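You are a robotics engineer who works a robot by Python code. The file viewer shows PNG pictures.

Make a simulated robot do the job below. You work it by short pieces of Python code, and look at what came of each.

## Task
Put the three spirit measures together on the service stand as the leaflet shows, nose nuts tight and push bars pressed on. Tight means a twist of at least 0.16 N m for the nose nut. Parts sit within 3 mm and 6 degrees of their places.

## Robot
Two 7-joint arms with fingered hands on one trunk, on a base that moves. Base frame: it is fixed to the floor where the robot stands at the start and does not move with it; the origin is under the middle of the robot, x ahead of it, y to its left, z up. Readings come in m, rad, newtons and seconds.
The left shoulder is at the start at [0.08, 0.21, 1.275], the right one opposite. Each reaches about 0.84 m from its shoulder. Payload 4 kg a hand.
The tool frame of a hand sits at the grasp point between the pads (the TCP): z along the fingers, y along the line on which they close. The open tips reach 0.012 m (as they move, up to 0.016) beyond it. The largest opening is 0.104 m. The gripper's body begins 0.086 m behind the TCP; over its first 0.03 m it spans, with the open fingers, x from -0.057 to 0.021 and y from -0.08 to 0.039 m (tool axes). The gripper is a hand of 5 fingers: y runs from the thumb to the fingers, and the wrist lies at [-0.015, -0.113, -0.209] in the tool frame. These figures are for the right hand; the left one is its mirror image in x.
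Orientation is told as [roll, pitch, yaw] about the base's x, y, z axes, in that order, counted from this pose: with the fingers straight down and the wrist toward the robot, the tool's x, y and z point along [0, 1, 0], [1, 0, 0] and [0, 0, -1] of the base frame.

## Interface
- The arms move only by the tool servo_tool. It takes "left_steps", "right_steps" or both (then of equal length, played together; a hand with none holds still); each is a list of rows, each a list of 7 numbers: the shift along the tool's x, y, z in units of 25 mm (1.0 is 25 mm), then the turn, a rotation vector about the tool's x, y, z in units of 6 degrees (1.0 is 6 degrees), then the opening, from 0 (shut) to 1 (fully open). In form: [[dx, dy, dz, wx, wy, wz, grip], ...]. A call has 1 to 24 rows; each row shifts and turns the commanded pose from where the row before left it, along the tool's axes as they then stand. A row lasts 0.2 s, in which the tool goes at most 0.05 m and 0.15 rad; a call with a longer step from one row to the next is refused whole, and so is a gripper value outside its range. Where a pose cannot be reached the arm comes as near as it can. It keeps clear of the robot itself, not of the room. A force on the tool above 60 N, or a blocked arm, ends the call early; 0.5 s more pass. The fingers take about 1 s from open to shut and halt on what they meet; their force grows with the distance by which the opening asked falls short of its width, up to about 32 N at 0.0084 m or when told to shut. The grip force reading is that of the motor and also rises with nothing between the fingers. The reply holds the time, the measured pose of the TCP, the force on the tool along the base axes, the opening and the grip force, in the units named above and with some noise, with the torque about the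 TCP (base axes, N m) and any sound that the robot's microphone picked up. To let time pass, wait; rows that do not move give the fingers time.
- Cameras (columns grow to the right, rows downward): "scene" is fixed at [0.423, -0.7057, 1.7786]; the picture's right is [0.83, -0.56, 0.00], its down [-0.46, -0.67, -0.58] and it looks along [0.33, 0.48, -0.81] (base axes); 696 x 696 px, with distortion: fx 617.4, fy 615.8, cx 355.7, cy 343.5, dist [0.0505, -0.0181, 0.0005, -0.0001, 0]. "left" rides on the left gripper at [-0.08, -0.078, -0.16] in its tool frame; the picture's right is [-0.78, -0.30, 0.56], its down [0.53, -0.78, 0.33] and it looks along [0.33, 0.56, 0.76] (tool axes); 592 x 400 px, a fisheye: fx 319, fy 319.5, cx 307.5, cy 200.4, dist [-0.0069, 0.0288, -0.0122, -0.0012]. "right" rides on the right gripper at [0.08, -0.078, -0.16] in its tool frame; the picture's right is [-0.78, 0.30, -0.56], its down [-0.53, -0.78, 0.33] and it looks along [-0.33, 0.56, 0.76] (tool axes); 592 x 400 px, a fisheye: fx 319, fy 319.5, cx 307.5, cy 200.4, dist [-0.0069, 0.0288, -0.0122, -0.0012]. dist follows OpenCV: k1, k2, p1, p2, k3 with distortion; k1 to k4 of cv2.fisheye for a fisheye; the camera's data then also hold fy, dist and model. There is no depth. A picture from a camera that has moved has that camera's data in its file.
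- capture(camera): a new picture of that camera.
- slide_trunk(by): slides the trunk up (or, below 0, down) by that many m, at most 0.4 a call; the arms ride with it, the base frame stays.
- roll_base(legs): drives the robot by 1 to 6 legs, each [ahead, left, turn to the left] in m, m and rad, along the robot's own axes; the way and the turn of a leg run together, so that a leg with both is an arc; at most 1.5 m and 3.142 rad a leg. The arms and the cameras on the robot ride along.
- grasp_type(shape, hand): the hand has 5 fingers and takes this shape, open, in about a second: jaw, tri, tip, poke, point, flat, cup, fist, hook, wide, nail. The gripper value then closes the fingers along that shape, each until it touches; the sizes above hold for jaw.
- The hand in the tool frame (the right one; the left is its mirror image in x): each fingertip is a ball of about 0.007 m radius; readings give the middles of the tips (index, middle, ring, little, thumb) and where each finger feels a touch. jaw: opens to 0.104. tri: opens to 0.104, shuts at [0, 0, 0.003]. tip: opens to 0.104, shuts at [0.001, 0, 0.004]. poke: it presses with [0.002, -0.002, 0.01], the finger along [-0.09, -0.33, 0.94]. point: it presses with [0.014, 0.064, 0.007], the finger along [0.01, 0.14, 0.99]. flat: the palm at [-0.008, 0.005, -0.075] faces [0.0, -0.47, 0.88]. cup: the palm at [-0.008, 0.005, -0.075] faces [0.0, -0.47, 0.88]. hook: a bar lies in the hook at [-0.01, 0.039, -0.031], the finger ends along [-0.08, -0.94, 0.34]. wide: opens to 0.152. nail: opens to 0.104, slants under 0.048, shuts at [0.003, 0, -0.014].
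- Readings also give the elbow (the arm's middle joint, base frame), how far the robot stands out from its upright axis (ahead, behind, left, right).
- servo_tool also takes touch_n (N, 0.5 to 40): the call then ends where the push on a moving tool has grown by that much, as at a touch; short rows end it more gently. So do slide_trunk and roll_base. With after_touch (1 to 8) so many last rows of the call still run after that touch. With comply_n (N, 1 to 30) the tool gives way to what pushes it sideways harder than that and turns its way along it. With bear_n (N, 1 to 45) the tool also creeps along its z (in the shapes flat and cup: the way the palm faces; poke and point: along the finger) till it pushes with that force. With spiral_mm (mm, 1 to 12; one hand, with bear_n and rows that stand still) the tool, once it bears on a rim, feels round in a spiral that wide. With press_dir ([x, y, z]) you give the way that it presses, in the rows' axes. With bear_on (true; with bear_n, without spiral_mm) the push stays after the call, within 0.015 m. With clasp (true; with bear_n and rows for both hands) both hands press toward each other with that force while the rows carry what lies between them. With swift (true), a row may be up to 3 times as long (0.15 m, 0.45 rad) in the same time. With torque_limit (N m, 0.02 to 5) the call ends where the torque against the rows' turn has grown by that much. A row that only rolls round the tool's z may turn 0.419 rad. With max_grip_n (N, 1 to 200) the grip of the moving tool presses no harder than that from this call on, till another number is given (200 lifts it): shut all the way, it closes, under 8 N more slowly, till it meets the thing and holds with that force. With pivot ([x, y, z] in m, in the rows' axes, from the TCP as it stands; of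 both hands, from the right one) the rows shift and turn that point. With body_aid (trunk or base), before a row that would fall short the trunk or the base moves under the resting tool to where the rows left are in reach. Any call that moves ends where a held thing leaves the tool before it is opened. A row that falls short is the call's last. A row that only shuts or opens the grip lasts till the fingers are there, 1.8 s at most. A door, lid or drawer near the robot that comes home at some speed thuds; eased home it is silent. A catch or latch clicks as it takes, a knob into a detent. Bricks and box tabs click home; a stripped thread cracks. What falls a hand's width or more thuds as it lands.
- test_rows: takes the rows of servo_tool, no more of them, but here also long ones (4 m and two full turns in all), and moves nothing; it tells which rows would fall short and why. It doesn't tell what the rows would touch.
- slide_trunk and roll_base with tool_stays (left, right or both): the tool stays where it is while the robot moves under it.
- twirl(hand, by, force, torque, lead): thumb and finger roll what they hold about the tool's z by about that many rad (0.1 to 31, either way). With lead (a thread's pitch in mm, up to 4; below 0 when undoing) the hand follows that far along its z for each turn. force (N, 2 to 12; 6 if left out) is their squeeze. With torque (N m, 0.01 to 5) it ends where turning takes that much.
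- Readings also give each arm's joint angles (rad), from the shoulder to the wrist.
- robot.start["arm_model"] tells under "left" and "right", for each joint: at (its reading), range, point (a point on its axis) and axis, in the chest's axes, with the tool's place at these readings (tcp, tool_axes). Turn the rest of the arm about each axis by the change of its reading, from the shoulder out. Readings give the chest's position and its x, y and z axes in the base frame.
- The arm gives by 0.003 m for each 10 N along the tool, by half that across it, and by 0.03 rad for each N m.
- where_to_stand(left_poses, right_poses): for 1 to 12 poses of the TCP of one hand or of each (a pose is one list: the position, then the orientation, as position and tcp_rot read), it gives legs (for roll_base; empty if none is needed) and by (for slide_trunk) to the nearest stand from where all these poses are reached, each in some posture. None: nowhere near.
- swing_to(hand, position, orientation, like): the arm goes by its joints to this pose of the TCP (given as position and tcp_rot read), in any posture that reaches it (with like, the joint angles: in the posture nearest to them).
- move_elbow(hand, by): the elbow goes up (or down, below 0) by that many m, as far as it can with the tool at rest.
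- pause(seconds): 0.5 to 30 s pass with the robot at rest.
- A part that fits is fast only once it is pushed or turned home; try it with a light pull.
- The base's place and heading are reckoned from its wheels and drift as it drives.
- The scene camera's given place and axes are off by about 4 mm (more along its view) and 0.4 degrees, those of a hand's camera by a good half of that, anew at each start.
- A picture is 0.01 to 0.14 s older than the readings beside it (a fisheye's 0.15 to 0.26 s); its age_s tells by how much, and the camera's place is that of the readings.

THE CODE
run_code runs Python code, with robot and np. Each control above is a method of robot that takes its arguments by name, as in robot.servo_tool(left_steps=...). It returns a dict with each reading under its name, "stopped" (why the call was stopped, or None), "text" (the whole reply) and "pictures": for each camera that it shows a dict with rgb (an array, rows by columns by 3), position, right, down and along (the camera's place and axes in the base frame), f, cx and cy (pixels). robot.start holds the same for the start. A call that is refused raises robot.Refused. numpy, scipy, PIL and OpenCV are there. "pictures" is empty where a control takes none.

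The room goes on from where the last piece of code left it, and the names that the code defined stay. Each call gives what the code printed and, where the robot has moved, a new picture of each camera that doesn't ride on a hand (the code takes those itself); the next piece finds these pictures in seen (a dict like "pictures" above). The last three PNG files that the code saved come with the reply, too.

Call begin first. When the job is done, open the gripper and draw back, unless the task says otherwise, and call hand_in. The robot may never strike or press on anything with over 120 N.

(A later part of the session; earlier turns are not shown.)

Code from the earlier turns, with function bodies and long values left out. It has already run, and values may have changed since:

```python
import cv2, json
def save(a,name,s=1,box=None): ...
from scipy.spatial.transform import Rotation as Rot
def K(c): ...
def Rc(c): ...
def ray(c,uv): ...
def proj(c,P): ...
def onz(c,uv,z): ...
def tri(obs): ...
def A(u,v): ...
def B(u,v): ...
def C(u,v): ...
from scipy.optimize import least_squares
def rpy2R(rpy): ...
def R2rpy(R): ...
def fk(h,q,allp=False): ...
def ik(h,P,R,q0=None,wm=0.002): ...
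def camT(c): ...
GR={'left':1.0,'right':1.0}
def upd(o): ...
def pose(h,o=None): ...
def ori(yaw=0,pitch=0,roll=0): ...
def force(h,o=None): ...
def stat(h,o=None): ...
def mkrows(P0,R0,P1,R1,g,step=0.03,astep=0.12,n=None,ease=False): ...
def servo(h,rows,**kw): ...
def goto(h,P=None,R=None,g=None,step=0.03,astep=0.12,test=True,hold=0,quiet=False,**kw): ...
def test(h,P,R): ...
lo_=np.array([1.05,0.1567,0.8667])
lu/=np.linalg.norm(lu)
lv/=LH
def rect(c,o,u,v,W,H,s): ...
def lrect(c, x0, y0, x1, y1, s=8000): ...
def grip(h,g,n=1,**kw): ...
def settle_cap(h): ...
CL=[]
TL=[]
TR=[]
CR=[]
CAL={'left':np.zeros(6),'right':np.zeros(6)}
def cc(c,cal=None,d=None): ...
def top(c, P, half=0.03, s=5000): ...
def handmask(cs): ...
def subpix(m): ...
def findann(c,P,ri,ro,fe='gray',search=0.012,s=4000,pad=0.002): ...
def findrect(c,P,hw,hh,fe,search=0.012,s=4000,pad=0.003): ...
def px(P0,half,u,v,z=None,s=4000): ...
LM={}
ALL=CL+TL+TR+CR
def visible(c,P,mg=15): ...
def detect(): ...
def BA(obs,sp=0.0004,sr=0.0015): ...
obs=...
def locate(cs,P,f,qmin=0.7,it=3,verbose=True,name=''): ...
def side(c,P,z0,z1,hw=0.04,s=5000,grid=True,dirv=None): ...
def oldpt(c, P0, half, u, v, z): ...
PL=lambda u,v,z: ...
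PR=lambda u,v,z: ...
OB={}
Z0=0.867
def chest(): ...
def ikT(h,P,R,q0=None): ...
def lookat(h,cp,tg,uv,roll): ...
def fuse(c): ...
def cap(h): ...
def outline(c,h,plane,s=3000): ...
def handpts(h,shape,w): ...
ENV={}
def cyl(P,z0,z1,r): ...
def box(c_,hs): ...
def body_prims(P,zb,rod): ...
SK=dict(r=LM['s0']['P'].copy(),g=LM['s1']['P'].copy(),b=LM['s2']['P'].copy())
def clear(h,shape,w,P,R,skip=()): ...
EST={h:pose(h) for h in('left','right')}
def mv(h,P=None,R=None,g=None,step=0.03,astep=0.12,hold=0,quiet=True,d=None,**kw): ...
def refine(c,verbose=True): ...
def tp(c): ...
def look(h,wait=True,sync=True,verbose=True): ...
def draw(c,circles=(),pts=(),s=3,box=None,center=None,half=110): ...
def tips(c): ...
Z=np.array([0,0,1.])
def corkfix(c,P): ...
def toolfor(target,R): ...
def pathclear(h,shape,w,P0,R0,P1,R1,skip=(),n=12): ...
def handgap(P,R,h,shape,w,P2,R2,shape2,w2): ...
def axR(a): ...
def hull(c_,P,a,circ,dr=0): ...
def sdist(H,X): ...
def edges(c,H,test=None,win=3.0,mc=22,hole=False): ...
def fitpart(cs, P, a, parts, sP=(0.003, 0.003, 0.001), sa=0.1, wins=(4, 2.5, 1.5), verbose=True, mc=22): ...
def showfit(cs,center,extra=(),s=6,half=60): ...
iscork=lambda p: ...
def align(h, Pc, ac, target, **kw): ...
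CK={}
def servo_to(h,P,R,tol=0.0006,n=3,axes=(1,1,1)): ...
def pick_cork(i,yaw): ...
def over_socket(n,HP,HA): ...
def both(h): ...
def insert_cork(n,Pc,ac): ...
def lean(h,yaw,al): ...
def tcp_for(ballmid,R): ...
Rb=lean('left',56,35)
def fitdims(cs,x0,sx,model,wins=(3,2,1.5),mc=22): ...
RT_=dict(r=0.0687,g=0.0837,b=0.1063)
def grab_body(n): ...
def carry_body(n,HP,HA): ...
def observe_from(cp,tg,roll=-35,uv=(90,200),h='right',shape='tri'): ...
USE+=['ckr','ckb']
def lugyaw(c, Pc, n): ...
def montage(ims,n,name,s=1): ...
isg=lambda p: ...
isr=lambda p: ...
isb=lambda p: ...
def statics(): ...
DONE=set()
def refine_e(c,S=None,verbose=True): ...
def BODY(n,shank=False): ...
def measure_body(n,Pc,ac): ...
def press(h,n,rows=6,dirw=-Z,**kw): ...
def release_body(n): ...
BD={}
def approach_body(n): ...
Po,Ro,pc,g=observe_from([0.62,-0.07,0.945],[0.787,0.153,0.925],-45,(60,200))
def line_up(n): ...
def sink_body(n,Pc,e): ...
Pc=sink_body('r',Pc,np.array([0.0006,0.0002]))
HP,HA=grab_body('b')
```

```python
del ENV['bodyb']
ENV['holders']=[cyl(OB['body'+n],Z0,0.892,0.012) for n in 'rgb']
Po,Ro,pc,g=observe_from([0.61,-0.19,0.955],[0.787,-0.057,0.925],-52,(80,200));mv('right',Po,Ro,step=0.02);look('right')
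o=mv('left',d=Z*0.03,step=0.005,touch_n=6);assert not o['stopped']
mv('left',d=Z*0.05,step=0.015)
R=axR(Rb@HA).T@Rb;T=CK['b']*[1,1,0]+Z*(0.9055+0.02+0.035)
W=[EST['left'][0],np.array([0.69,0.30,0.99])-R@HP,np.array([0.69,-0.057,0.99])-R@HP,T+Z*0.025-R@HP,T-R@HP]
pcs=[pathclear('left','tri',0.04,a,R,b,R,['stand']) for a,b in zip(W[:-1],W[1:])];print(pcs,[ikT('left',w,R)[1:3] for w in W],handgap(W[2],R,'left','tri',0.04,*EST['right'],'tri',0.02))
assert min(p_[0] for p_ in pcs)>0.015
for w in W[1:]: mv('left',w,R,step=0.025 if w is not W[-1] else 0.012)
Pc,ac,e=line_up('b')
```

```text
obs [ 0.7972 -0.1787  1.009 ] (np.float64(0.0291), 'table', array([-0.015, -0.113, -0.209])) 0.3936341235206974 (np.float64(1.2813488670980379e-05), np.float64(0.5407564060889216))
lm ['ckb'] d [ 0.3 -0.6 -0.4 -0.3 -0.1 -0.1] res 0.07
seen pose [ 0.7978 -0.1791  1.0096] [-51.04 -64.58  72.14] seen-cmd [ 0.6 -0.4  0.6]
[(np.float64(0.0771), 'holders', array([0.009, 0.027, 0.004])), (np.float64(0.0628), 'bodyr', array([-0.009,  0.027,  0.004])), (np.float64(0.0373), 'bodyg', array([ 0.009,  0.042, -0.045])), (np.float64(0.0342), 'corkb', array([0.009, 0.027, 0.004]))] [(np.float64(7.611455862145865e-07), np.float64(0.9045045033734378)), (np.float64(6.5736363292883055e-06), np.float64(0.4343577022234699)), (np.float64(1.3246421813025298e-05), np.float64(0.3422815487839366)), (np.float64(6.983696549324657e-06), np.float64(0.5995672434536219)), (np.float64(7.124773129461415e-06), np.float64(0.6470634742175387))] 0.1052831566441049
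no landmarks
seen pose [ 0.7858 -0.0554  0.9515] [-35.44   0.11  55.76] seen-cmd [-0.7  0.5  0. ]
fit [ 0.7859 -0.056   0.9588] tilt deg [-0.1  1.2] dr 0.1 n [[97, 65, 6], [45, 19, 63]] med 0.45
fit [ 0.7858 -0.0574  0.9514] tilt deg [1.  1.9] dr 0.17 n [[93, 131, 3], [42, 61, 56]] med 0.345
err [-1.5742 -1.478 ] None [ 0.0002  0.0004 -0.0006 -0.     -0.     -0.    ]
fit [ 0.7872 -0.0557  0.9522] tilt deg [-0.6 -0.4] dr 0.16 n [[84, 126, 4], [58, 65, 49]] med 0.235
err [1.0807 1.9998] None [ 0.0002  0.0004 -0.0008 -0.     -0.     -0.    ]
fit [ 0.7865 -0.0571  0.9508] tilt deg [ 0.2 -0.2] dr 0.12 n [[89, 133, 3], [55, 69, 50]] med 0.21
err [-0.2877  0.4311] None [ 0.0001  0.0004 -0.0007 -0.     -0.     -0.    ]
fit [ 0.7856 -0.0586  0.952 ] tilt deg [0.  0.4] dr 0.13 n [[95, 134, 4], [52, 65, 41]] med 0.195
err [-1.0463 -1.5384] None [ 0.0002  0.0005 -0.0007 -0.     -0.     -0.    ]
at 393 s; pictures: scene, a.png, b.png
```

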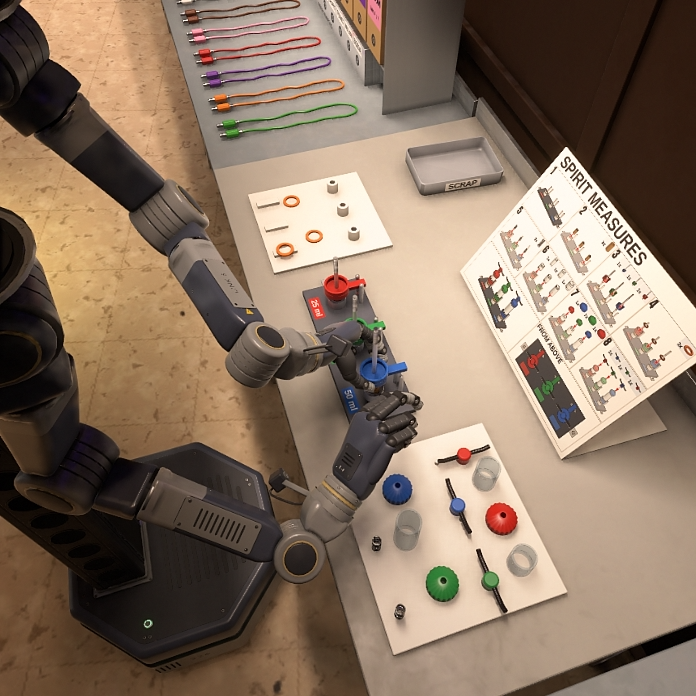

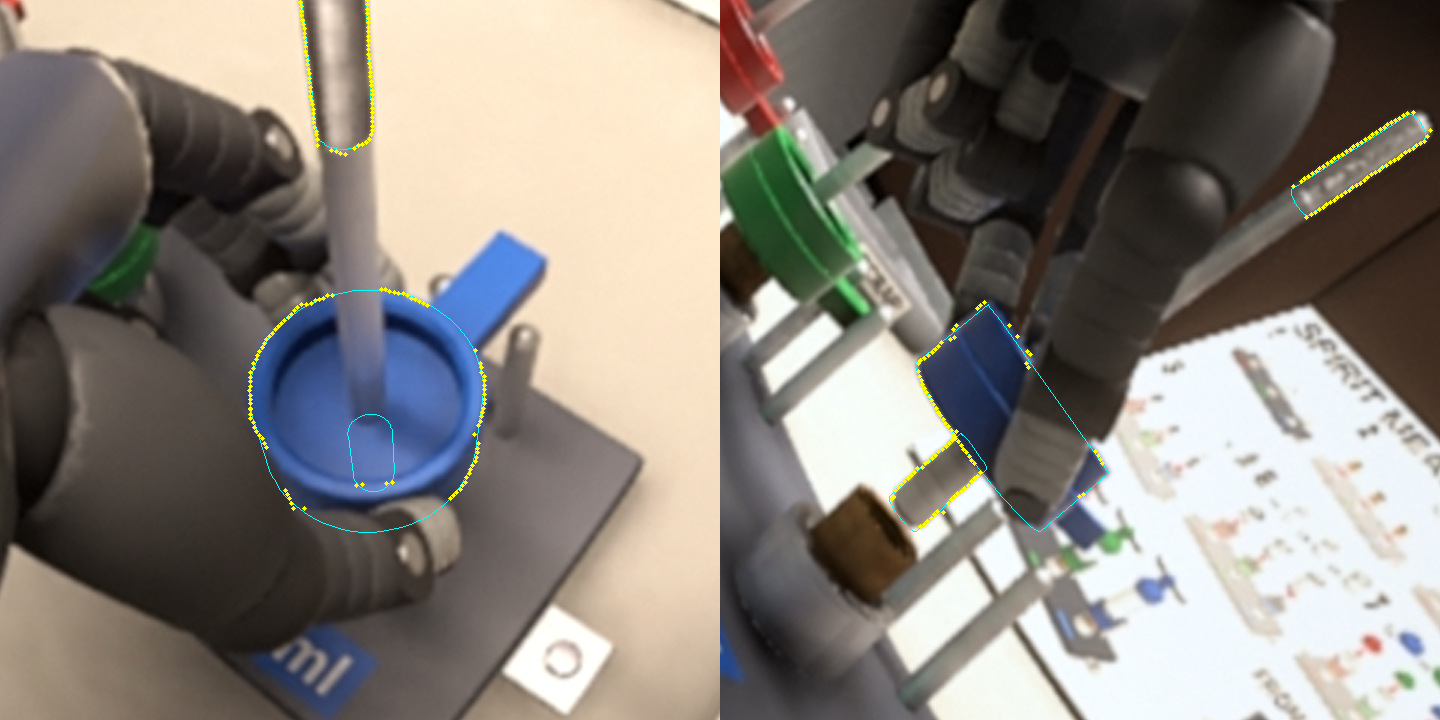

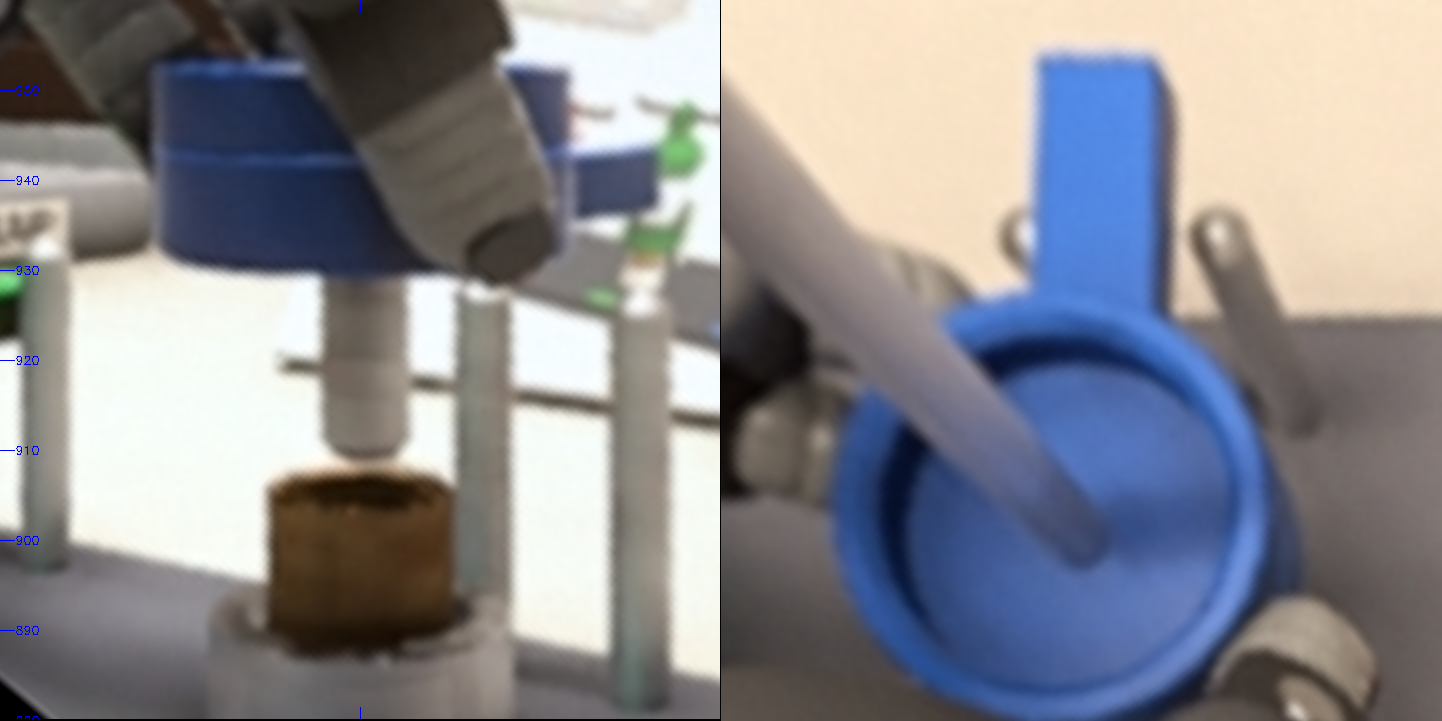

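```python
def patch(c_,rgb,P,u,v,half,s):
    n=int(round(half*s));a=(np.arange(2*n+1)-n)/s;U,V=np.meshgrid(a,a)
    uv=proj(c_,P+U.reshape(-1,1)*u+V.reshape(-1,1)*v).reshape(U.shape+(2,)).astype(np.float32)
    return cv2.remap(rgb,uv[...,0],uv[...,1],cv2.INTER_LINEAR)
def prep(im,sg):
    f=im.astype(np.float32);return cv2.GaussianBlur(f,(0,0),sg)-cv2.GaussianBlur(f,(0,0),sg*6)
def mkpatch(ref,P,u,v,half,s,search):
    T0=patch(cc(ref),ref['rgb'],P,u,v,half+search,s);n=int(round(half*s));N=T0.shape[0]//2
    if (T0.max(-1)==0).any():return None
    T=cv2.GaussianBlur(T0.astype(np.float32),(0,0),1.2)[N-n:N+n+1,N-n:N+n+1]
    g=T.mean(-1);gy,gx=np.gradient(g);ev=np.linalg.eigvalsh(np.array([[(gx*gx).mean(),(gx*gy).mean()],[(gx*gy).mean(),(gy*gy).mean()]]))[0]
    def f(c,P):
        im=patch(cc(c),c['rgb'],P,u,v,half+search,s)
        if (im.max(-1)==0).mean()>0.02:return P,0
        m=cv2.matchTemplate(cv2.GaussianBlur(im.astype(np.float32),(0,0),0.8),T,cv2.TM_CCOEFF_NORMED);x,y,q=subpix(m)
        if min(x,y)<1 or max(x,y)>m.shape[0]-2:q=0
        return P+u*(x+n-N)/s+v*(y+n-N)/s,q
    return f,ev
new=[]
for i,ref in enumerate((CR[6],CR[6],CR[0])):
    for k,dy in enumerate((-0.017,0,0.017)):
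        P=LM['l%d'%i]['P']+[0,dy,0];r_=mkpatch(ref,P,np.array([0,-1.,0]),np.array([-1.,0,0]),0.011,3000,0.004)
        if r_:LM['t%d%d'%(i,k)]=dict(P=P,f=r_[0],q=0.88);new.append('t%d%d'%(i,k))
lo2=lo_+[-0.010,-0.003,0.004]
for a in np.arange(0.05,0.40,0.035):
    for b in np.arange(0.03,0.2,0.035):
        P=lo2+lu*a+lv*b
        for ref in(CR[5],CR[0],TR[3],CR[1]):
            uu,vv=proj(cc(ref),P)
            if not visible(ref,P,25) or (vv>135 and uu>270):continue
            r_=mkpatch(ref,P,lu,-lv,0.017,1200,0.008)
            if r_ and r_[1]>3:nm='f%d'%len(new);LM[nm]=dict(P=P,f=r_[0],q=0.85);new.append(nm)
            break
print(len(new))
good=[]
for nm in new:
    m=LM[nm];P=m['P']
    for it in range(2):
        ob=[]
        for c in CL+CR+TR+TL:
            if not visible(c,P) or np.linalg.norm(P-c['position'])>0.55:continue
            Q,q=m['f'](c,P)
            if q>m['q']:ob.append((cc(c),proj(cc(c),Q)))
        if len(ob)<4:break
        while True:
            P,e=tri(ob);e=np.linalg.norm(e,axis=1)
            if e.max()>0.7 and len(ob)>3:ob.pop(int(e.argmax()))
            else:break
    if len(ob)>=4 and e.max()<=0.7:m['P']=P;good.append(nm);print(nm,P,len(ob),e.mean().round(2))
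USE+=good
```

```text
47
t00 [0.7464 0.1355 0.8728] 15 0.15
t01 [0.7464 0.1526 0.8726] 15 0.13
t02 [0.7465 0.1697 0.8725] 13 0.15
t10 [0.7465 0.0306 0.8723] 16 0.06
t11 [0.7465 0.0476 0.8723] 16 0.07
t12 [0.7466 0.0646 0.8724] 16 0.07
t20 [ 0.7468 -0.0742  0.8724] 11 0.16
t21 [ 0.7468 -0.0573  0.8722] 11 0.12
t22 [ 0.7469 -0.0403  0.8721] 14 0.15
f9 [1.0571 0.1047 0.894 ] 11 0.35
f10 [1.0753 0.104  0.9243] 7 0.36
f11 [1.0568 0.0691 0.8937] 10 0.34
f12 [1.0748 0.0688 0.9243] 7 0.34
f13 [1.0931 0.0683 0.9545] 6 0.32
f14 [1.1107 0.0667 0.9856] 5 0.33
f15 [1.0555 0.0338 0.8941] 9 0.29
f16 [1.0732 0.0336 0.9247] 7 0.36
f17 [1.1099 0.0327 0.9848] 4 0.26
f19 [ 1.0553 -0.0016  0.8938] 10 0.29
f20 [ 1.0732 -0.0016  0.9242] 6 0.26
f21 [ 1.1093 -0.0023  0.9849] 4 0.3
f23 [ 1.0901 -0.0373  0.9548] 7 0.37
f24 [ 1.1078 -0.0375  0.9853] 6 0.33
f25 [ 1.1255 -0.0396  1.0169] 5 0.24
f26 [ 1.0537 -0.0719  0.894 ] 10 0.24
f27 [ 1.0715 -0.0722  0.9245] 9 0.25
f28 [ 1.0894 -0.0724  0.9549] 7 0.36
f29 [ 1.1071 -0.0727  0.9854] 6 0.31
f30 [ 1.125  -0.0728  1.0154] 5 0.26
f31 [ 1.0709 -0.1073  0.9245] 10 0.25
f32 [ 1.0888 -0.1074  0.9548] 9 0.28
f33 [ 1.1064 -0.1077  0.9854] 7 0.3
f34 [ 1.124  -0.1081  1.0157] 7 0.31
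f35 [ 1.0703 -0.1426  0.9245] 10 0.21
f36 [ 1.0878 -0.1428  0.955 ] 9 0.3
f37 [ 1.1058 -0.1429  0.9854] 8 0.31
f38 [ 1.1234 -0.1431  1.0157] 7 0.3
f39 [ 1.0871 -0.1777  0.9551] 9 0.24
f40 [ 1.1048 -0.1781  0.9854] 8 0.25
f41 [ 1.1226 -0.1781  1.0156] 7 0.36
f42 [ 1.0518 -0.2115  0.8943] 12 0.34
f43 [ 1.0697 -0.2116  0.925 ] 10 0.28
f44 [ 1.0863 -0.2129  0.9551] 7 0.2
f45 [ 1.1046 -0.2131  0.9852] 7 0.32
f46 [ 1.122  -0.2133  1.0153] 8 0.35
at 393 s; pictures: none, as the robot has not moved
```

```python
obs2=list(obs)
for nm in good:
    m=LM[nm]
    for i,c in enumerate(ALL):
        if not visible(c,m['P']) or np.linalg.norm(m['P']-c['position'])>0.55:continue
        Q,q=m['f'](c,m['P'])
        if q>m['q'] and np.linalg.norm(proj(cc(c),Q)-proj(cc(c),m['P']))<1.5:obs2.append((nm,i,proj(cc(c),Q),q))
old={n:LM[n]['P'].copy() for n in LM};oldcal={h:CAL[h].copy() for h in CAL}
import io,contextlib
buf=io.StringIO()
with contextlib.redirect_stdout(buf):BA(obs2,0.0005,0.0009)
print('\n'.join(l_ for l_ in buf.getvalue().split('\n') if not l_.startswith(('f','t'))))
print({n:((LM[n]['P']-old[n])*1000).round(1) for n in('s0','s1','s2','l1','ring1','hb','hr')})
```

```text
hb [ 0.7662 -0.231   0.891 ] 10 [0.0003 0.0003 0.0005]
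hg [ 0.7783 -0.3804  0.8913] 5 [0.0003 0.0004 0.0007]
hr [ 0.8982 -0.3213  0.8904] 8 [0.0004 0.0003 0.0006]
l0 [0.7464 0.1527 0.8727] 12 [0.0002 0.0003 0.0006]
l1 [0.7466 0.0477 0.8727] 16 [0.0002 0.0002 0.0006]
l2 [ 0.7469 -0.0574  0.8722] 11 [0.0002 0.0002 0.0006]
ring0 [0.7753 0.4547 0.8709] 6 [0.0003 0.0004 0.0006]
ring1 [0.7932 0.3387 0.8704] 11 [0.0003 0.0003 0.0005]
ring2 [0.7259 0.3129 0.8783] 8 [0.0003 0.0003 0.0005]
s0 [0.7864 0.1529 0.8916] 15 [0.0002 0.0002 0.0005]
s1 [0.7867 0.0479 0.8919] 16 [0.0002 0.0002 0.0005]
s2 [ 0.787  -0.0573  0.8915] 12 [0.0002 0.0002 0.0005]
rms px 0.08205942730352445 max 0.5160167757517513 D sd [0.0005 0.0004 0.0005 0.0004 0.0005 0.0007]
{'left': array([-0.0023, -0.0009,  0.006 , -0.0008,  0.0011, -0.0027]), 'right': array([ 0.0032,  0.0029,  0.0014, -0.0041,  0.0008,  0.0012])} [0.0003 0.0003 0.0005 0.0007 0.0007 0.0006 0.0003 0.0003 0.0005 0.0007 0.0007 0.0006]

{'s0': array([ 0. ,  0.1, -0. ]), 's1': array([ 0. ,  0. , -0.1]), 's2': array([ 0.1, -0.1, -0.2]), 'l1': array([ 0. ,  0. , -0.1]), 'ring1': array([-0.1, -0.1,  0.3]), 'hb': array([ 0.1, -0.1, -0.1]), 'hr': array([ 0.2, -0.3, -0.1])}
at 393 s; pictures: none, as the robot has not moved
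```

```python
def refine(c,verbose=True):
    ob=[]
    for n in USE:
        m=LM[n]
        if not visible(c,m['P'],12) or np.linalg.norm(m['P']-c['position'])>0.55: continue
        Q,q=m['f'](c,m['P'])
        if q>m['q'] and np.linalg.norm(proj(cc(c),Q)-proj(cc(c),m['P']))<4: ob.append((n,m['P'],proj(cc(c),Q)))
    c['nlm']=len(ob)
    if not ob:
        if verbose:print('no landmarks')
        return
    Ps=np.array([o_[1] for o_ in ob]);U=np.array([o_[2] for o_ in ob])
    f=lambda d:np.r_[(proj(cc(c,CAL[c['hand']],d),Ps)-U).ravel()/0.15,d/np.r_[[0.0005]*3,[0.0007]*3]]
    s=least_squares(f,np.zeros(6),x_scale=1e-3,loss='soft_l1',f_scale=1.5);c['d']=s.x
    if verbose:print('lm',len(ob),[o_[0] for o_ in ob if o_[0][0]!='f'],'d',(s.x*1000).round(1),'res',round(np.median(abs(f(s.x)[:-6]))*0.15,2))
def measure_body(n,Pc,ac):
    cs=both('left');print([c['nlm'] for c in cs],end=' ')
    if cs[1]['nlm']<3:refine_e(cs[1],verbose=False)
    Pc,ac=fitpart(cs,Pc,ac,BODY(n,True));return Pc,ac,cs
Pc,ac,cs=measure_body('b',Pc,ac)
Pt,Rt=EST['left'];dR=Rot.from_euler('z',1.3,degrees=True).as_matrix();mv('left',Pc+dR@(Pt-Pc),dR@Rt)
Pt,Rt=EST['left'];HP=Rt.T@(Pc-Pt);HA=Rt.T@ac
Pc,ac,e=line_up('b')
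```

```text
[26, 30] fit [ 0.7864 -0.0586  0.9519] tilt deg [0.3 0.6] dr 0.17 n [[90, 134, 3], [48, 67, 40]] med 0.195
lm 25 [] d [ 1.4 -0.3  0.3  0.6 -0.1 -0.2] res 0.06
seen pose [ 0.7856 -0.0582  0.9446] [-34.28  -1.92  56.8 ] seen-cmd [-0.6  0.2 -0.1]
[26, 30] fit [ 0.7854 -0.0588  0.9519] tilt deg [-0.1  0.3] dr 0.12 n [[95, 135, 3], [63, 67, 43]] med 0.235
[27, 30] fit [ 0.7873 -0.0572  0.951 ] tilt deg [-0.2 -0.2] dr 0.13 n [[87, 129, 3], [68, 63, 48]] med 0.265
err [0.8493 0.2988] [-0.0001  0.0003  0.0003  0.0003 -0.0001  0.0007] [ 0.0004  0.0001 -0.0003 -0.0004  0.0003 -0.0006]
[27, 30] fit [ 0.7861 -0.0571  0.9528] tilt deg [0.1 0.1] dr 0.1 n [[89, 135, 3], [46, 76, 48]] med 0.255
err [-0.5543  0.1669] [-0.0007  0.0001 -0.0003  0.0002  0.0003  0.0004] [ 0.0004  0.0001 -0.0004 -0.0004  0.0004 -0.0006]
[26, 30] fit [ 0.7866 -0.0571  0.9512] tilt deg [-0.1  0.1] dr 0.08 n [[95, 135, 3], [64, 76, 45]] med 0.27
err [0.1599 0.2397] [-0.0005 -0.001   0.0001  0.0009  0.0001  0.    ] [ 0.0005  0.0001 -0.0004 -0.0004  0.0004 -0.0006]
at 399 s; pictures: scene, a.png, b.png
```

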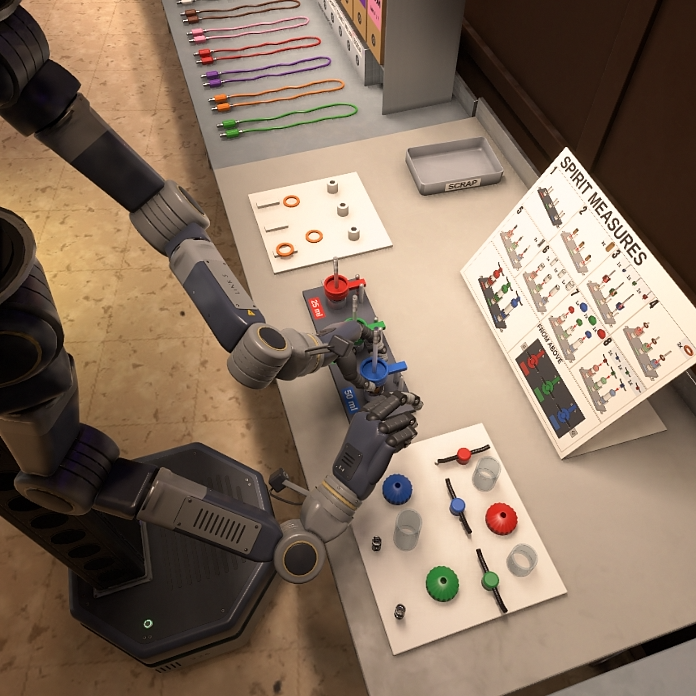

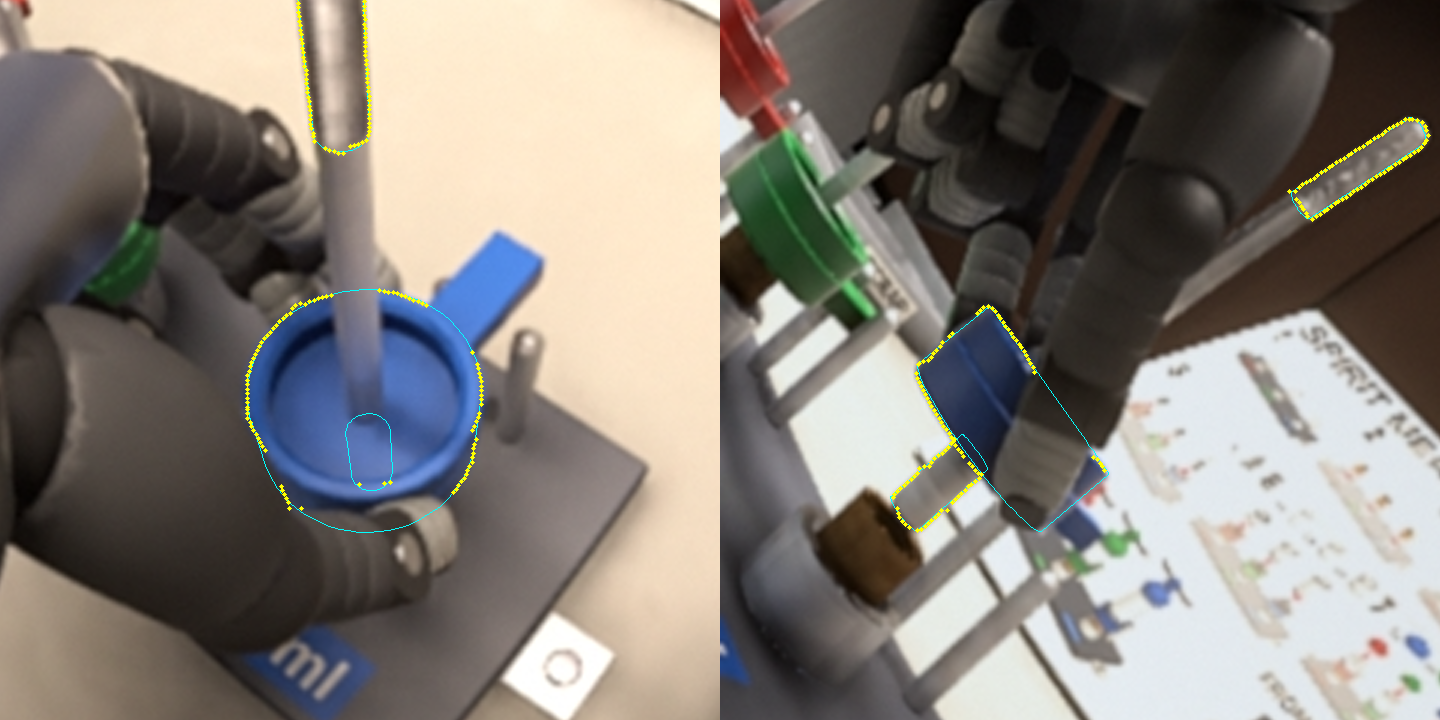

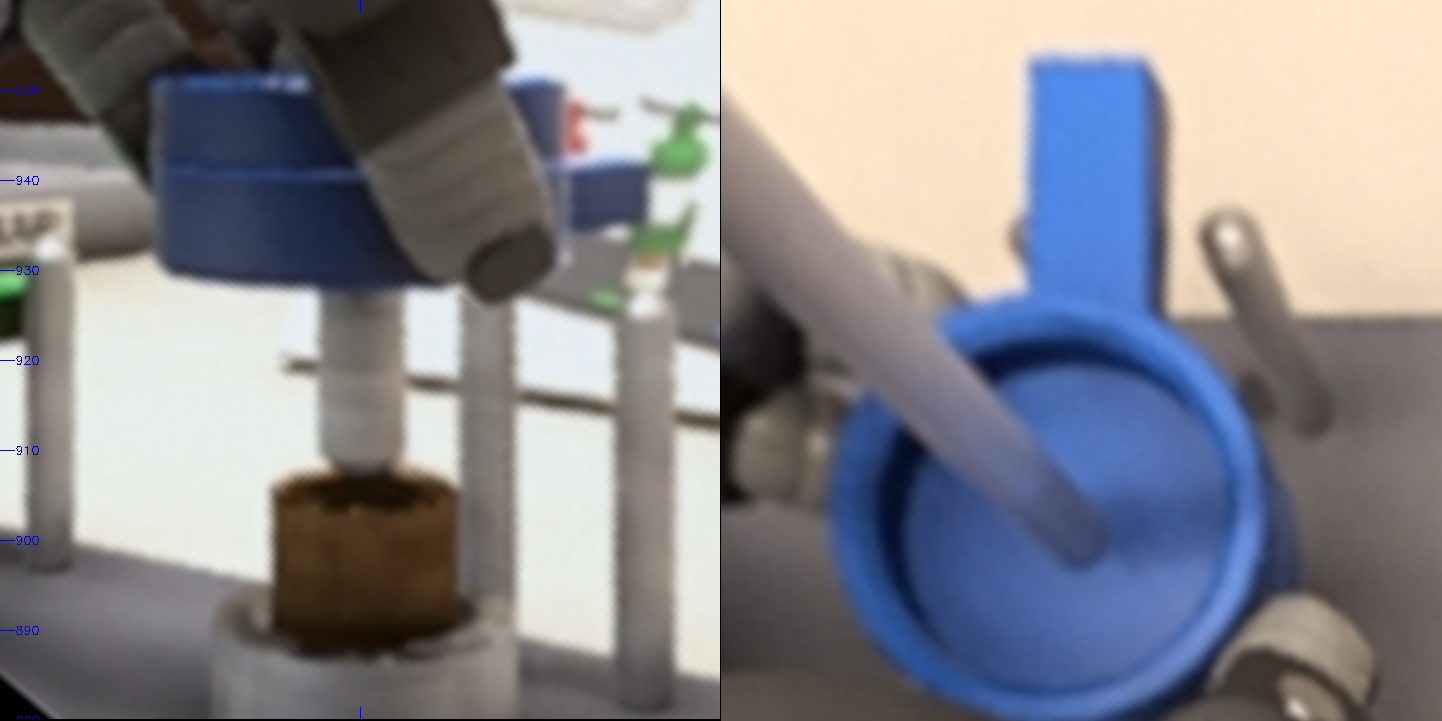

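```python
USE.remove('ckb')
Pc=sink_body('b',Pc,np.array([0.0,0.0004]))
```

```text
left t 400.5 P [ 0.7853 -0.0574  0.9305] rpy [-34.3  -1.9  56.7] F [-0.1 -0.4 -1. ] T [ 0.03 -0.    0.04] w 0.0366 gf 14.2 stopped: None
    left_touch: [[-0.0077, 0.0195, 0.0041], [0.0084, 0.0211, 0.0035], -, -, [-0.0007, -0.0235, 0.0031]] | left joints allow a turn about the tool's z of: [6.283, -3.142]
    meas-cmd [-1.6 -0.8 -0.4] 0.09
edge d [ 0.6  0.7 -0.4 -0.5  0.3 -0.7] [34, 67]
fit [ 0.787  -0.0572  0.9378] tilt deg [0.5 0.4] dr 0.17 n [[79, 134], [53, 66]] med 0.25
left t 403.5 P [ 0.7867 -0.0578  0.918 ] rpy [-34.1  -2.2  56.9] F [ 0.6  1.8 -0.6] T [ 0.02 -0.03  0.04] w 0.0368 gf 14.2 stopped: stopped in row 10 (left hand): the force on the tool changed by as much as was asked; the commanded pose now lies on the row's line, as far along as the tool got
    left_touch: [[-0.0079, 0.0209, 0.0035], [0.0081, 0.0208, 0.0032], -, -, [0.0007, -0.0237, 0.0024]] | left joints allow a turn about the tool's z of: [6.283, -3.142] | stopped in row 10 (left hand): the force on the tool changed by as much as was asked; the commanded pose now lies on the row's line, as far along as the tool got
    meas-cmd [ 0.1 -0.8  6.4] 0.18
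edge d [ 0.8  1.  -0.3 -0.6  0.3 -0.6] [15, 70]
fit [ 0.787  -0.0576  0.9265] tilt deg [0.5 0. ] dr 0.15 n [[77, 136], [68, 76]] med 0.245
at 404 s; pictures: scene, b.png
```

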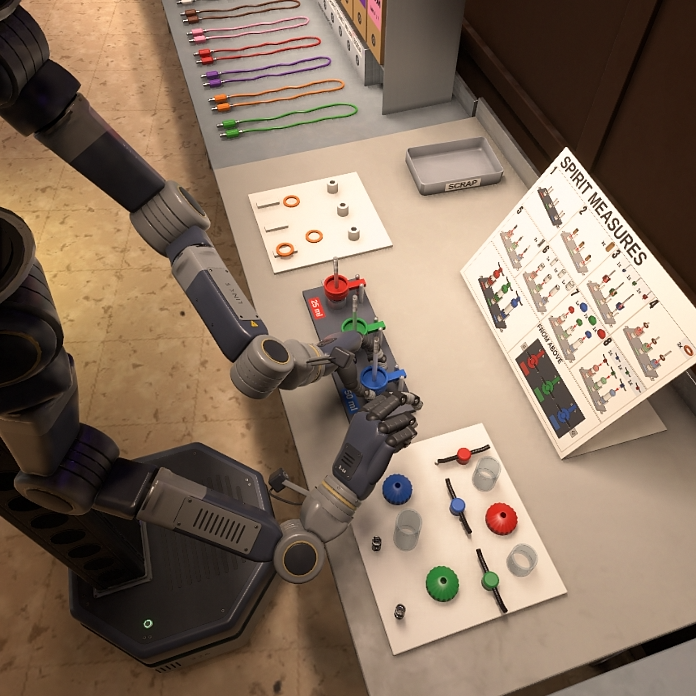

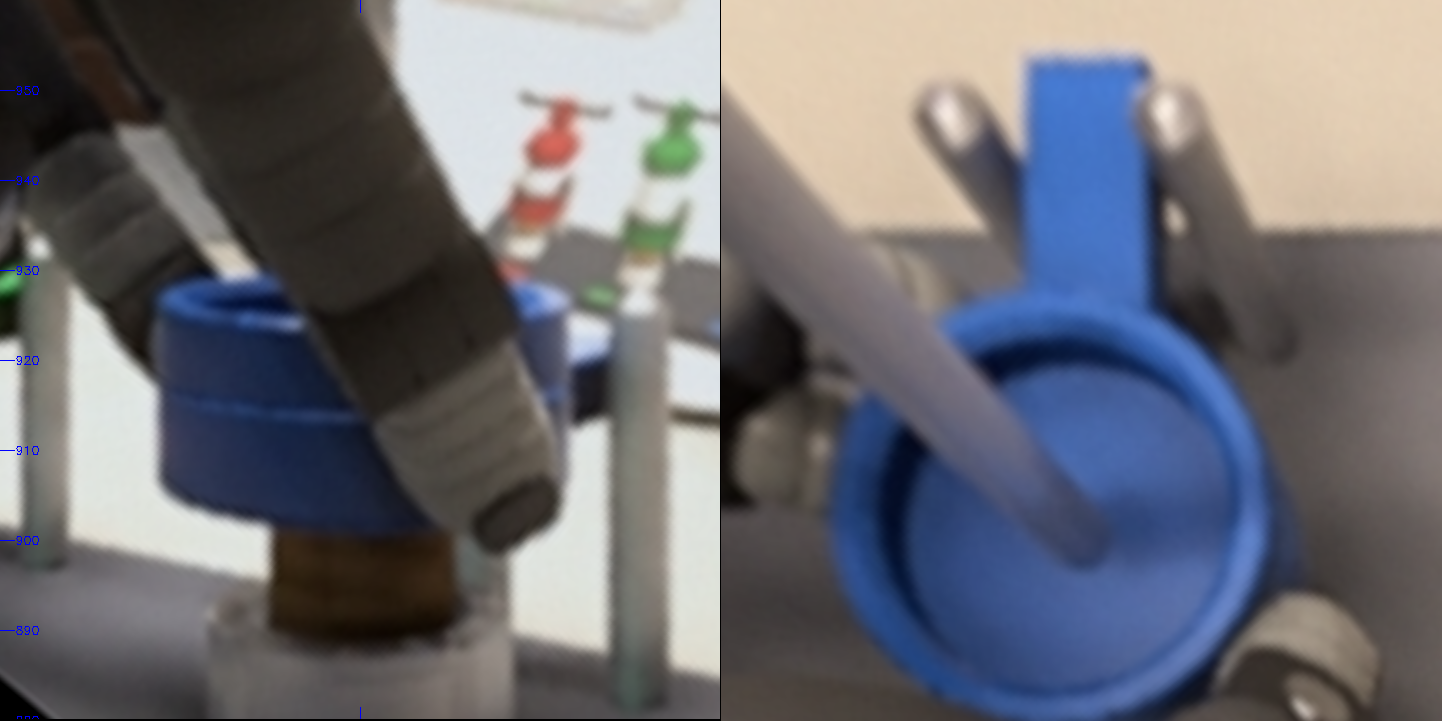

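```python
press('left',5)
P,R=EST['left'];print(pathclear('left','tri',0.058,P,R,P-R[:,2]*0.08+[-0.01,0,0],R,['corkb']))
release_body('b');DONE.add('b')
for yaw,al in((56,25),(56,30),(70,28),(45,28)):
    R=lean('left',yaw,al);out=[]
    for n in 'rgb':
        P=tcp_for(BD[n][0]+Z*0.009,R);Ph=P+Z*(RT_[n]+0.005)
        out.append((n,'%.4f %s %s'%pathclear('left','tip',0.036,P+Z*0.006,R,Ph,R),round(ikT('left',P,R)[2],2),round(ikT('left',Ph,R)[2],2)))
    print(yaw,al,out)
```

```text
left t 405.4 P [ 0.7867 -0.0576  0.9176] rpy [-34.3  -2.1  56.9] F [-0.5  0.6  4.3] T [ 0.02 -0.01  0.07] w 0.0368 gf 14.1 stopped: None
    left_mean force: [0.2, 0.58, 3.66] | left_touch: [[-0.0084, 0.0214, 0.0042], [0.0086, 0.0208, 0.0033], -, -, [-0.0002, -0.024, 0.0023]] | right_mean force: [-0.13, -0.12, -0.02] | left joints allow a turn about the tool's z of: [6.283, -3.142]
(np.float64(0.0094), 'stand', array([-0.009,  0.036,  0.004]))
edge d [ 0.4  0.6 -0.2  0.6  0.4 -0.6] [16, 40]
fit [ 0.7865 -0.0577  0.9263] tilt deg [-0.8 -0.5] dr 0.22 n [[92, 70], [93, 79]] med 0.195
56 25 [('r', '0.0057 bodyr [0.    0.025 0.004]', np.float64(0.72), np.float64(0.53)), ('g', '0.0057 bodyg [0.    0.025 0.004]', np.float64(0.6), np.float64(0.44)), ('b', '0.0057 bodyb [0.    0.025 0.004]', np.float64(0.6), np.float64(0.45))]
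56 30 [('r', '0.0057 bodyr [0.    0.025 0.004]', np.float64(0.86), np.float64(0.62)), ('g', '0.0057 bodyg [0.    0.025 0.004]', np.float64(0.66), np.float64(0.48)), ('b', '0.0057 bodyb [0.    0.025 0.004]', np.float64(0.63), np.float64(0.46))]
70 28 [('r', '0.0057 bodyr [0.    0.025 0.004]', np.float64(0.58), np.float64(0.43)), ('g', '0.0057 bodyg [0.    0.025 0.004]', np.float64(0.51), np.float64(0.4)), ('b', '0.0057 bodyb [0.    0.025 0.004]', np.float64(0.57), np.float64(0.44))]
45 28 [('r', '0.0057 bodyr [0.    0.025 0.004]', np.float64(0.84), np.float64(0.65)), ('g', '0.0057 bodyg [0.    0.025 0.004]', np.float64(0.77), np.float64(0.56)), ('b', '0.0057 bodyb [0.    0.025 0.004]', np.float64(0.71), np.float64(0.5))]
at 411 s; pictures: scene, b.png
```

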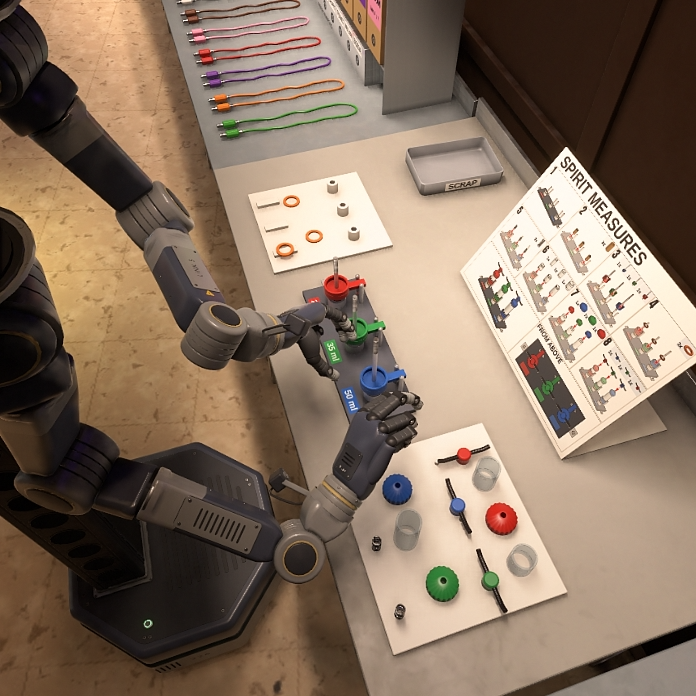

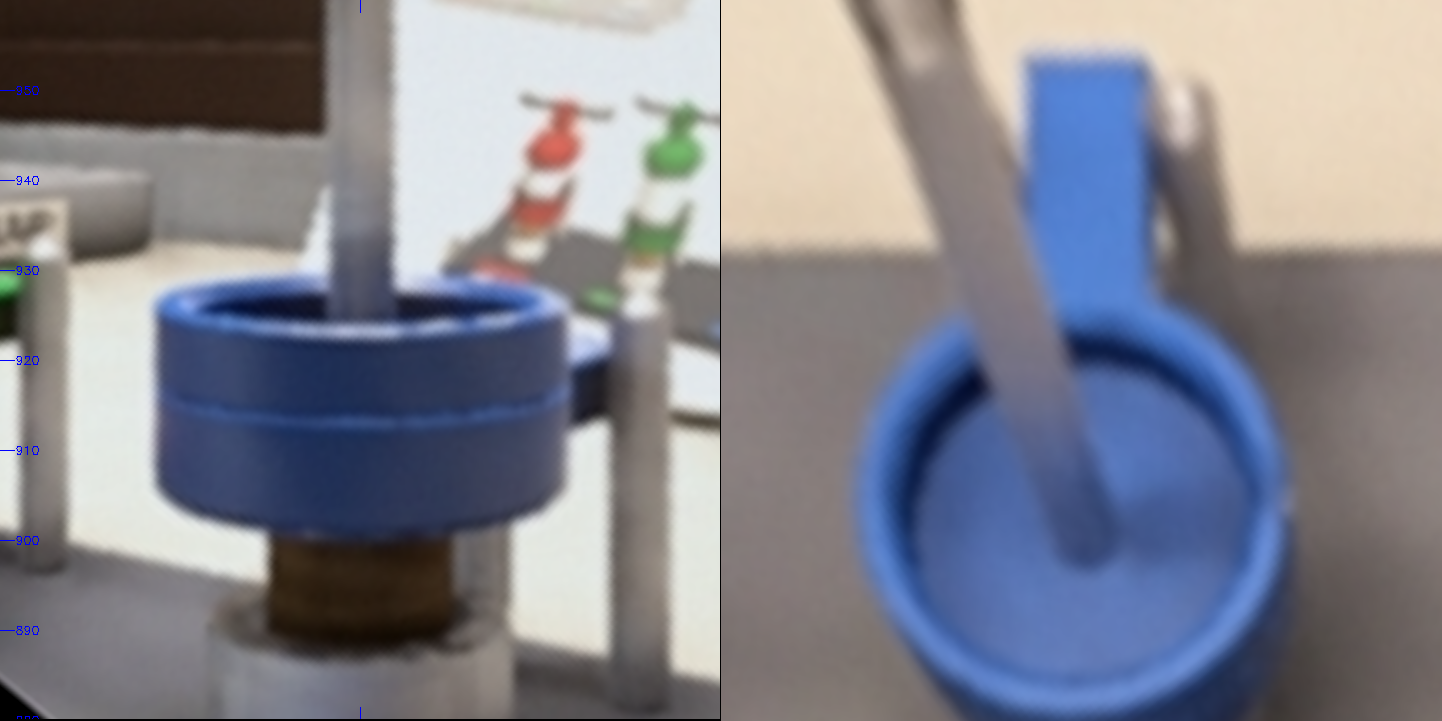

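```python
def route(h,W,R,shape,w,skip=(),minc=0.012,step=0.03,g=None):
    P0,R0=EST[h];Rs=R if isinstance(R,list) else [R]*len(W);W=[np.array(x,float) for x in W]
    pcs=[pathclear(h,shape,w,a,ra,b,rb,skip,20) for a,b,ra,rb in zip([P0]+W[:-1],W,[R0]+Rs[:-1],Rs)]
    print('route',[(float(p_[0]),p_[1]) for p_ in pcs]);assert min(p_[0] for p_ in pcs)>minc
    for x,r_ in zip(W,Rs):
        o=mv(h,x,r_,step=step,g=g)
        if o['stopped']:raise RuntimeError('stopped')
def shape(h,s):
    upd(robot.grasp_type(shape=s,hand=h));GR[h]=1.0
Rr=lean('left',56,30)
route('left',[[0.68,-0.02,1.0],[0.68,0.30,1.0]],Rr,'tri',0.06)
shape('left','tip');grip('left',0.45,2)
Pr=LM['ring2']['P'].copy();Pg=tcp_for(Pr-Z*0.0013,Rr)
route('left',[Pg+Z*0.025],Rr,'tip',0.047)
c=servo_to('left',Pg+Z*0.025,Rr,0.0008,3)
USE.remove('ring2')
o=mv('left',Pg,Rr,step=0.005,touch_n=3);c=look('left');print(Pg)
Q,q=findann(c,Pr,0.012,0.018,'orange',0.004);print(Q,q,Pr,tips(c)[[0,4]])
save(draw(c,[(Pr,0.018)],tips(c)[[0,4]],s=6,center=Pr,half=70),'a.png')
```

```text
route [(0.0358, 'bodyg'), (0.0672, 'bodyr')]
route [(0.0187, 'ring2')]
servo err mm [-0.1  0.1  0.9] tries 2
lm 3 ['ring1', 't01', 't02'] d [ 0.2 -0.1 -0.2 -0.3  0.1  0.9] res 0.06
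seen pose [0.7257 0.3145 0.8808] [-29.89   0.02  55.74] seen-cmd [1.2 0.7 0.8]
[0.7245 0.3138 0.8801]
[0.7261 0.313  0.8783] 0.9770298600196838 [0.7259 0.3129 0.8783] [[0.7449 0.3391 0.8776]
 [0.7097 0.2868 0.8785]]
at 424 s; pictures: scene, a.png
```

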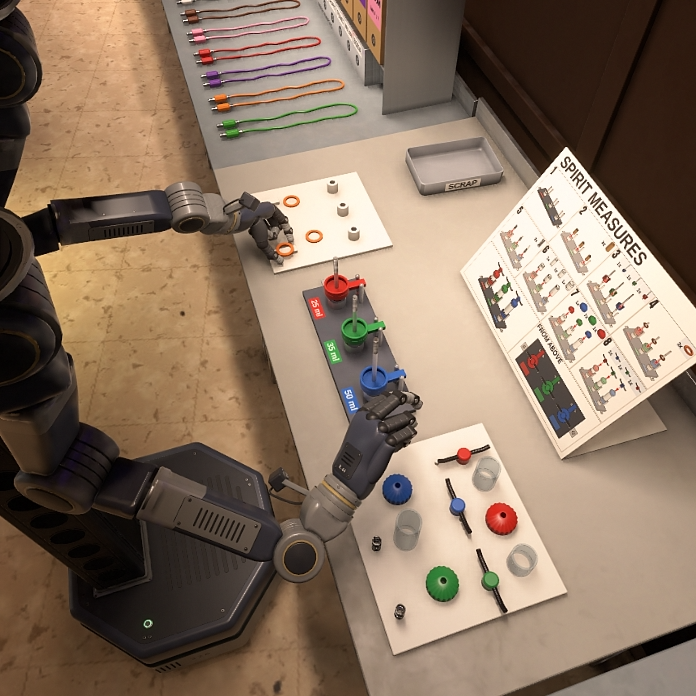

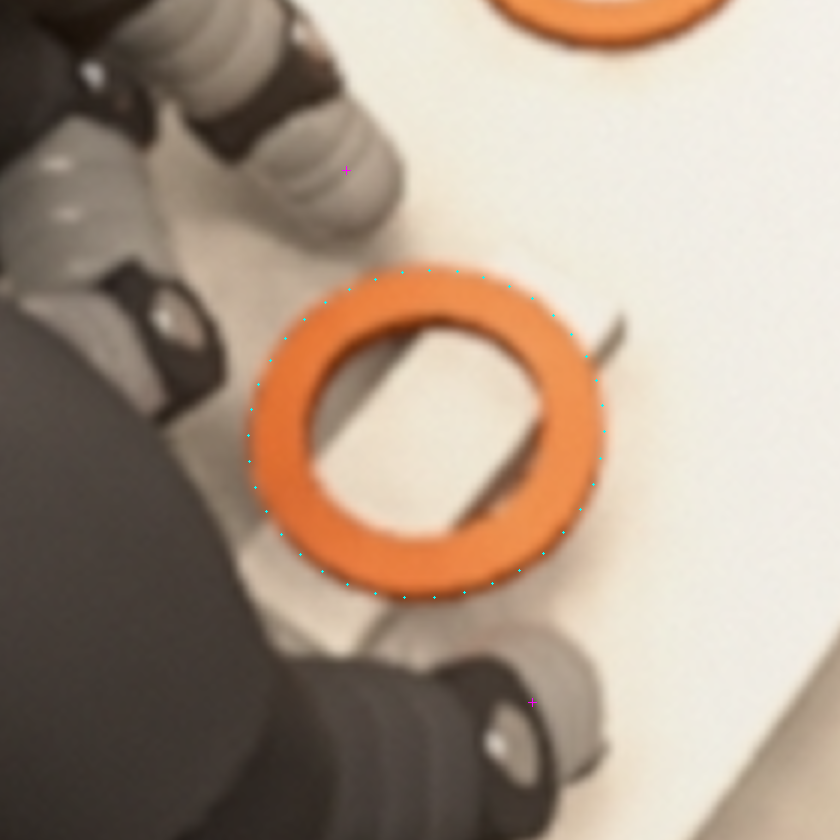

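```python
c=servo_to('left',Pg,Rr,0.0007,3)
o=grip('left',0.0,1,max_grip_n=6);upd(robot.pause(seconds=1));stat('left');c=look('left');ims=[draw(c,[(Pr,0.018)],tips(c)[[0,4]],s=5,center=Pr,half=70)]
mv('left',d=Z*0.016,step=0.005);c=look('left');stat('left')
isor=lambda p:(p[0]>1.35*p[1])&(p[0]>1.9*p[2])
RING=[([(0.002,0.0178),(-0.002,0.0178)],isor)]
Pc,ac=fitpart([c],tips(c)[[0,4]].mean(0),Z,RING);ims+=showfit([c],Pc,s=5,half=70);montage(ims,2,'a.png')
```

```text
servo err mm [-0.2  0.1 -0.5] tries 1
left t 427.0 P [0.7256 0.3132 0.879 ] rpy [-30.2  -0.1  55.9] F [ 0.3 -0.3  3.3] T [-0.04 -0.01  0.01] w 0.0323 gf 5.4 stopped: None
    left_mean force: [-0.2, -0.27, 3.29] | left_touch: [[0.001, 0.0168, 0.0054], -, -, -, [0.0004, -0.0217, 0.0055]] | right_mean force: [-0.05, 0.36, 0.09]
lm 3 ['ring1', 't01', 't02'] d [-1.1  0.2  0.6 -0.3  0.   0.6] res 0.05
seen pose [0.7247 0.3135 0.8802] [-30.2   -0.05  56.01] seen-cmd [ 0.1 -0.2 -0.3]
lm 3 ['ring1', 't01', 't02'] d [-0.1  0.1  0.9 -0.5  0.1  1.4] res 0.07
seen pose [0.7232 0.3146 0.8949] [-30.14  -0.01  56.01] seen-cmd [-1.6  1.1 -1.3]
left t 429.0 P [0.7227 0.3141 0.8945] rpy [-30.2  -0.1  55.9] F [ 0.2  0.6 -0.7] T [ 0.01  0.02 -0.01] w 0.0294 gf 3.0 stopped: None
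    left_mean force: [-0.16, -0.15, 0.13] | left_touch: [[0.0008, 0.0157, 0.0043], -, -, -, [-0.0023, -0.0194, 0.0041]] | right_mean force: [0.01, 0.02, 0.3]
fit [0.7234 0.3125 0.8923] tilt deg [3.3 2.2] dr -0.01 n [[97]] med 0.11
at 429 s; pictures: scene, a.png
```

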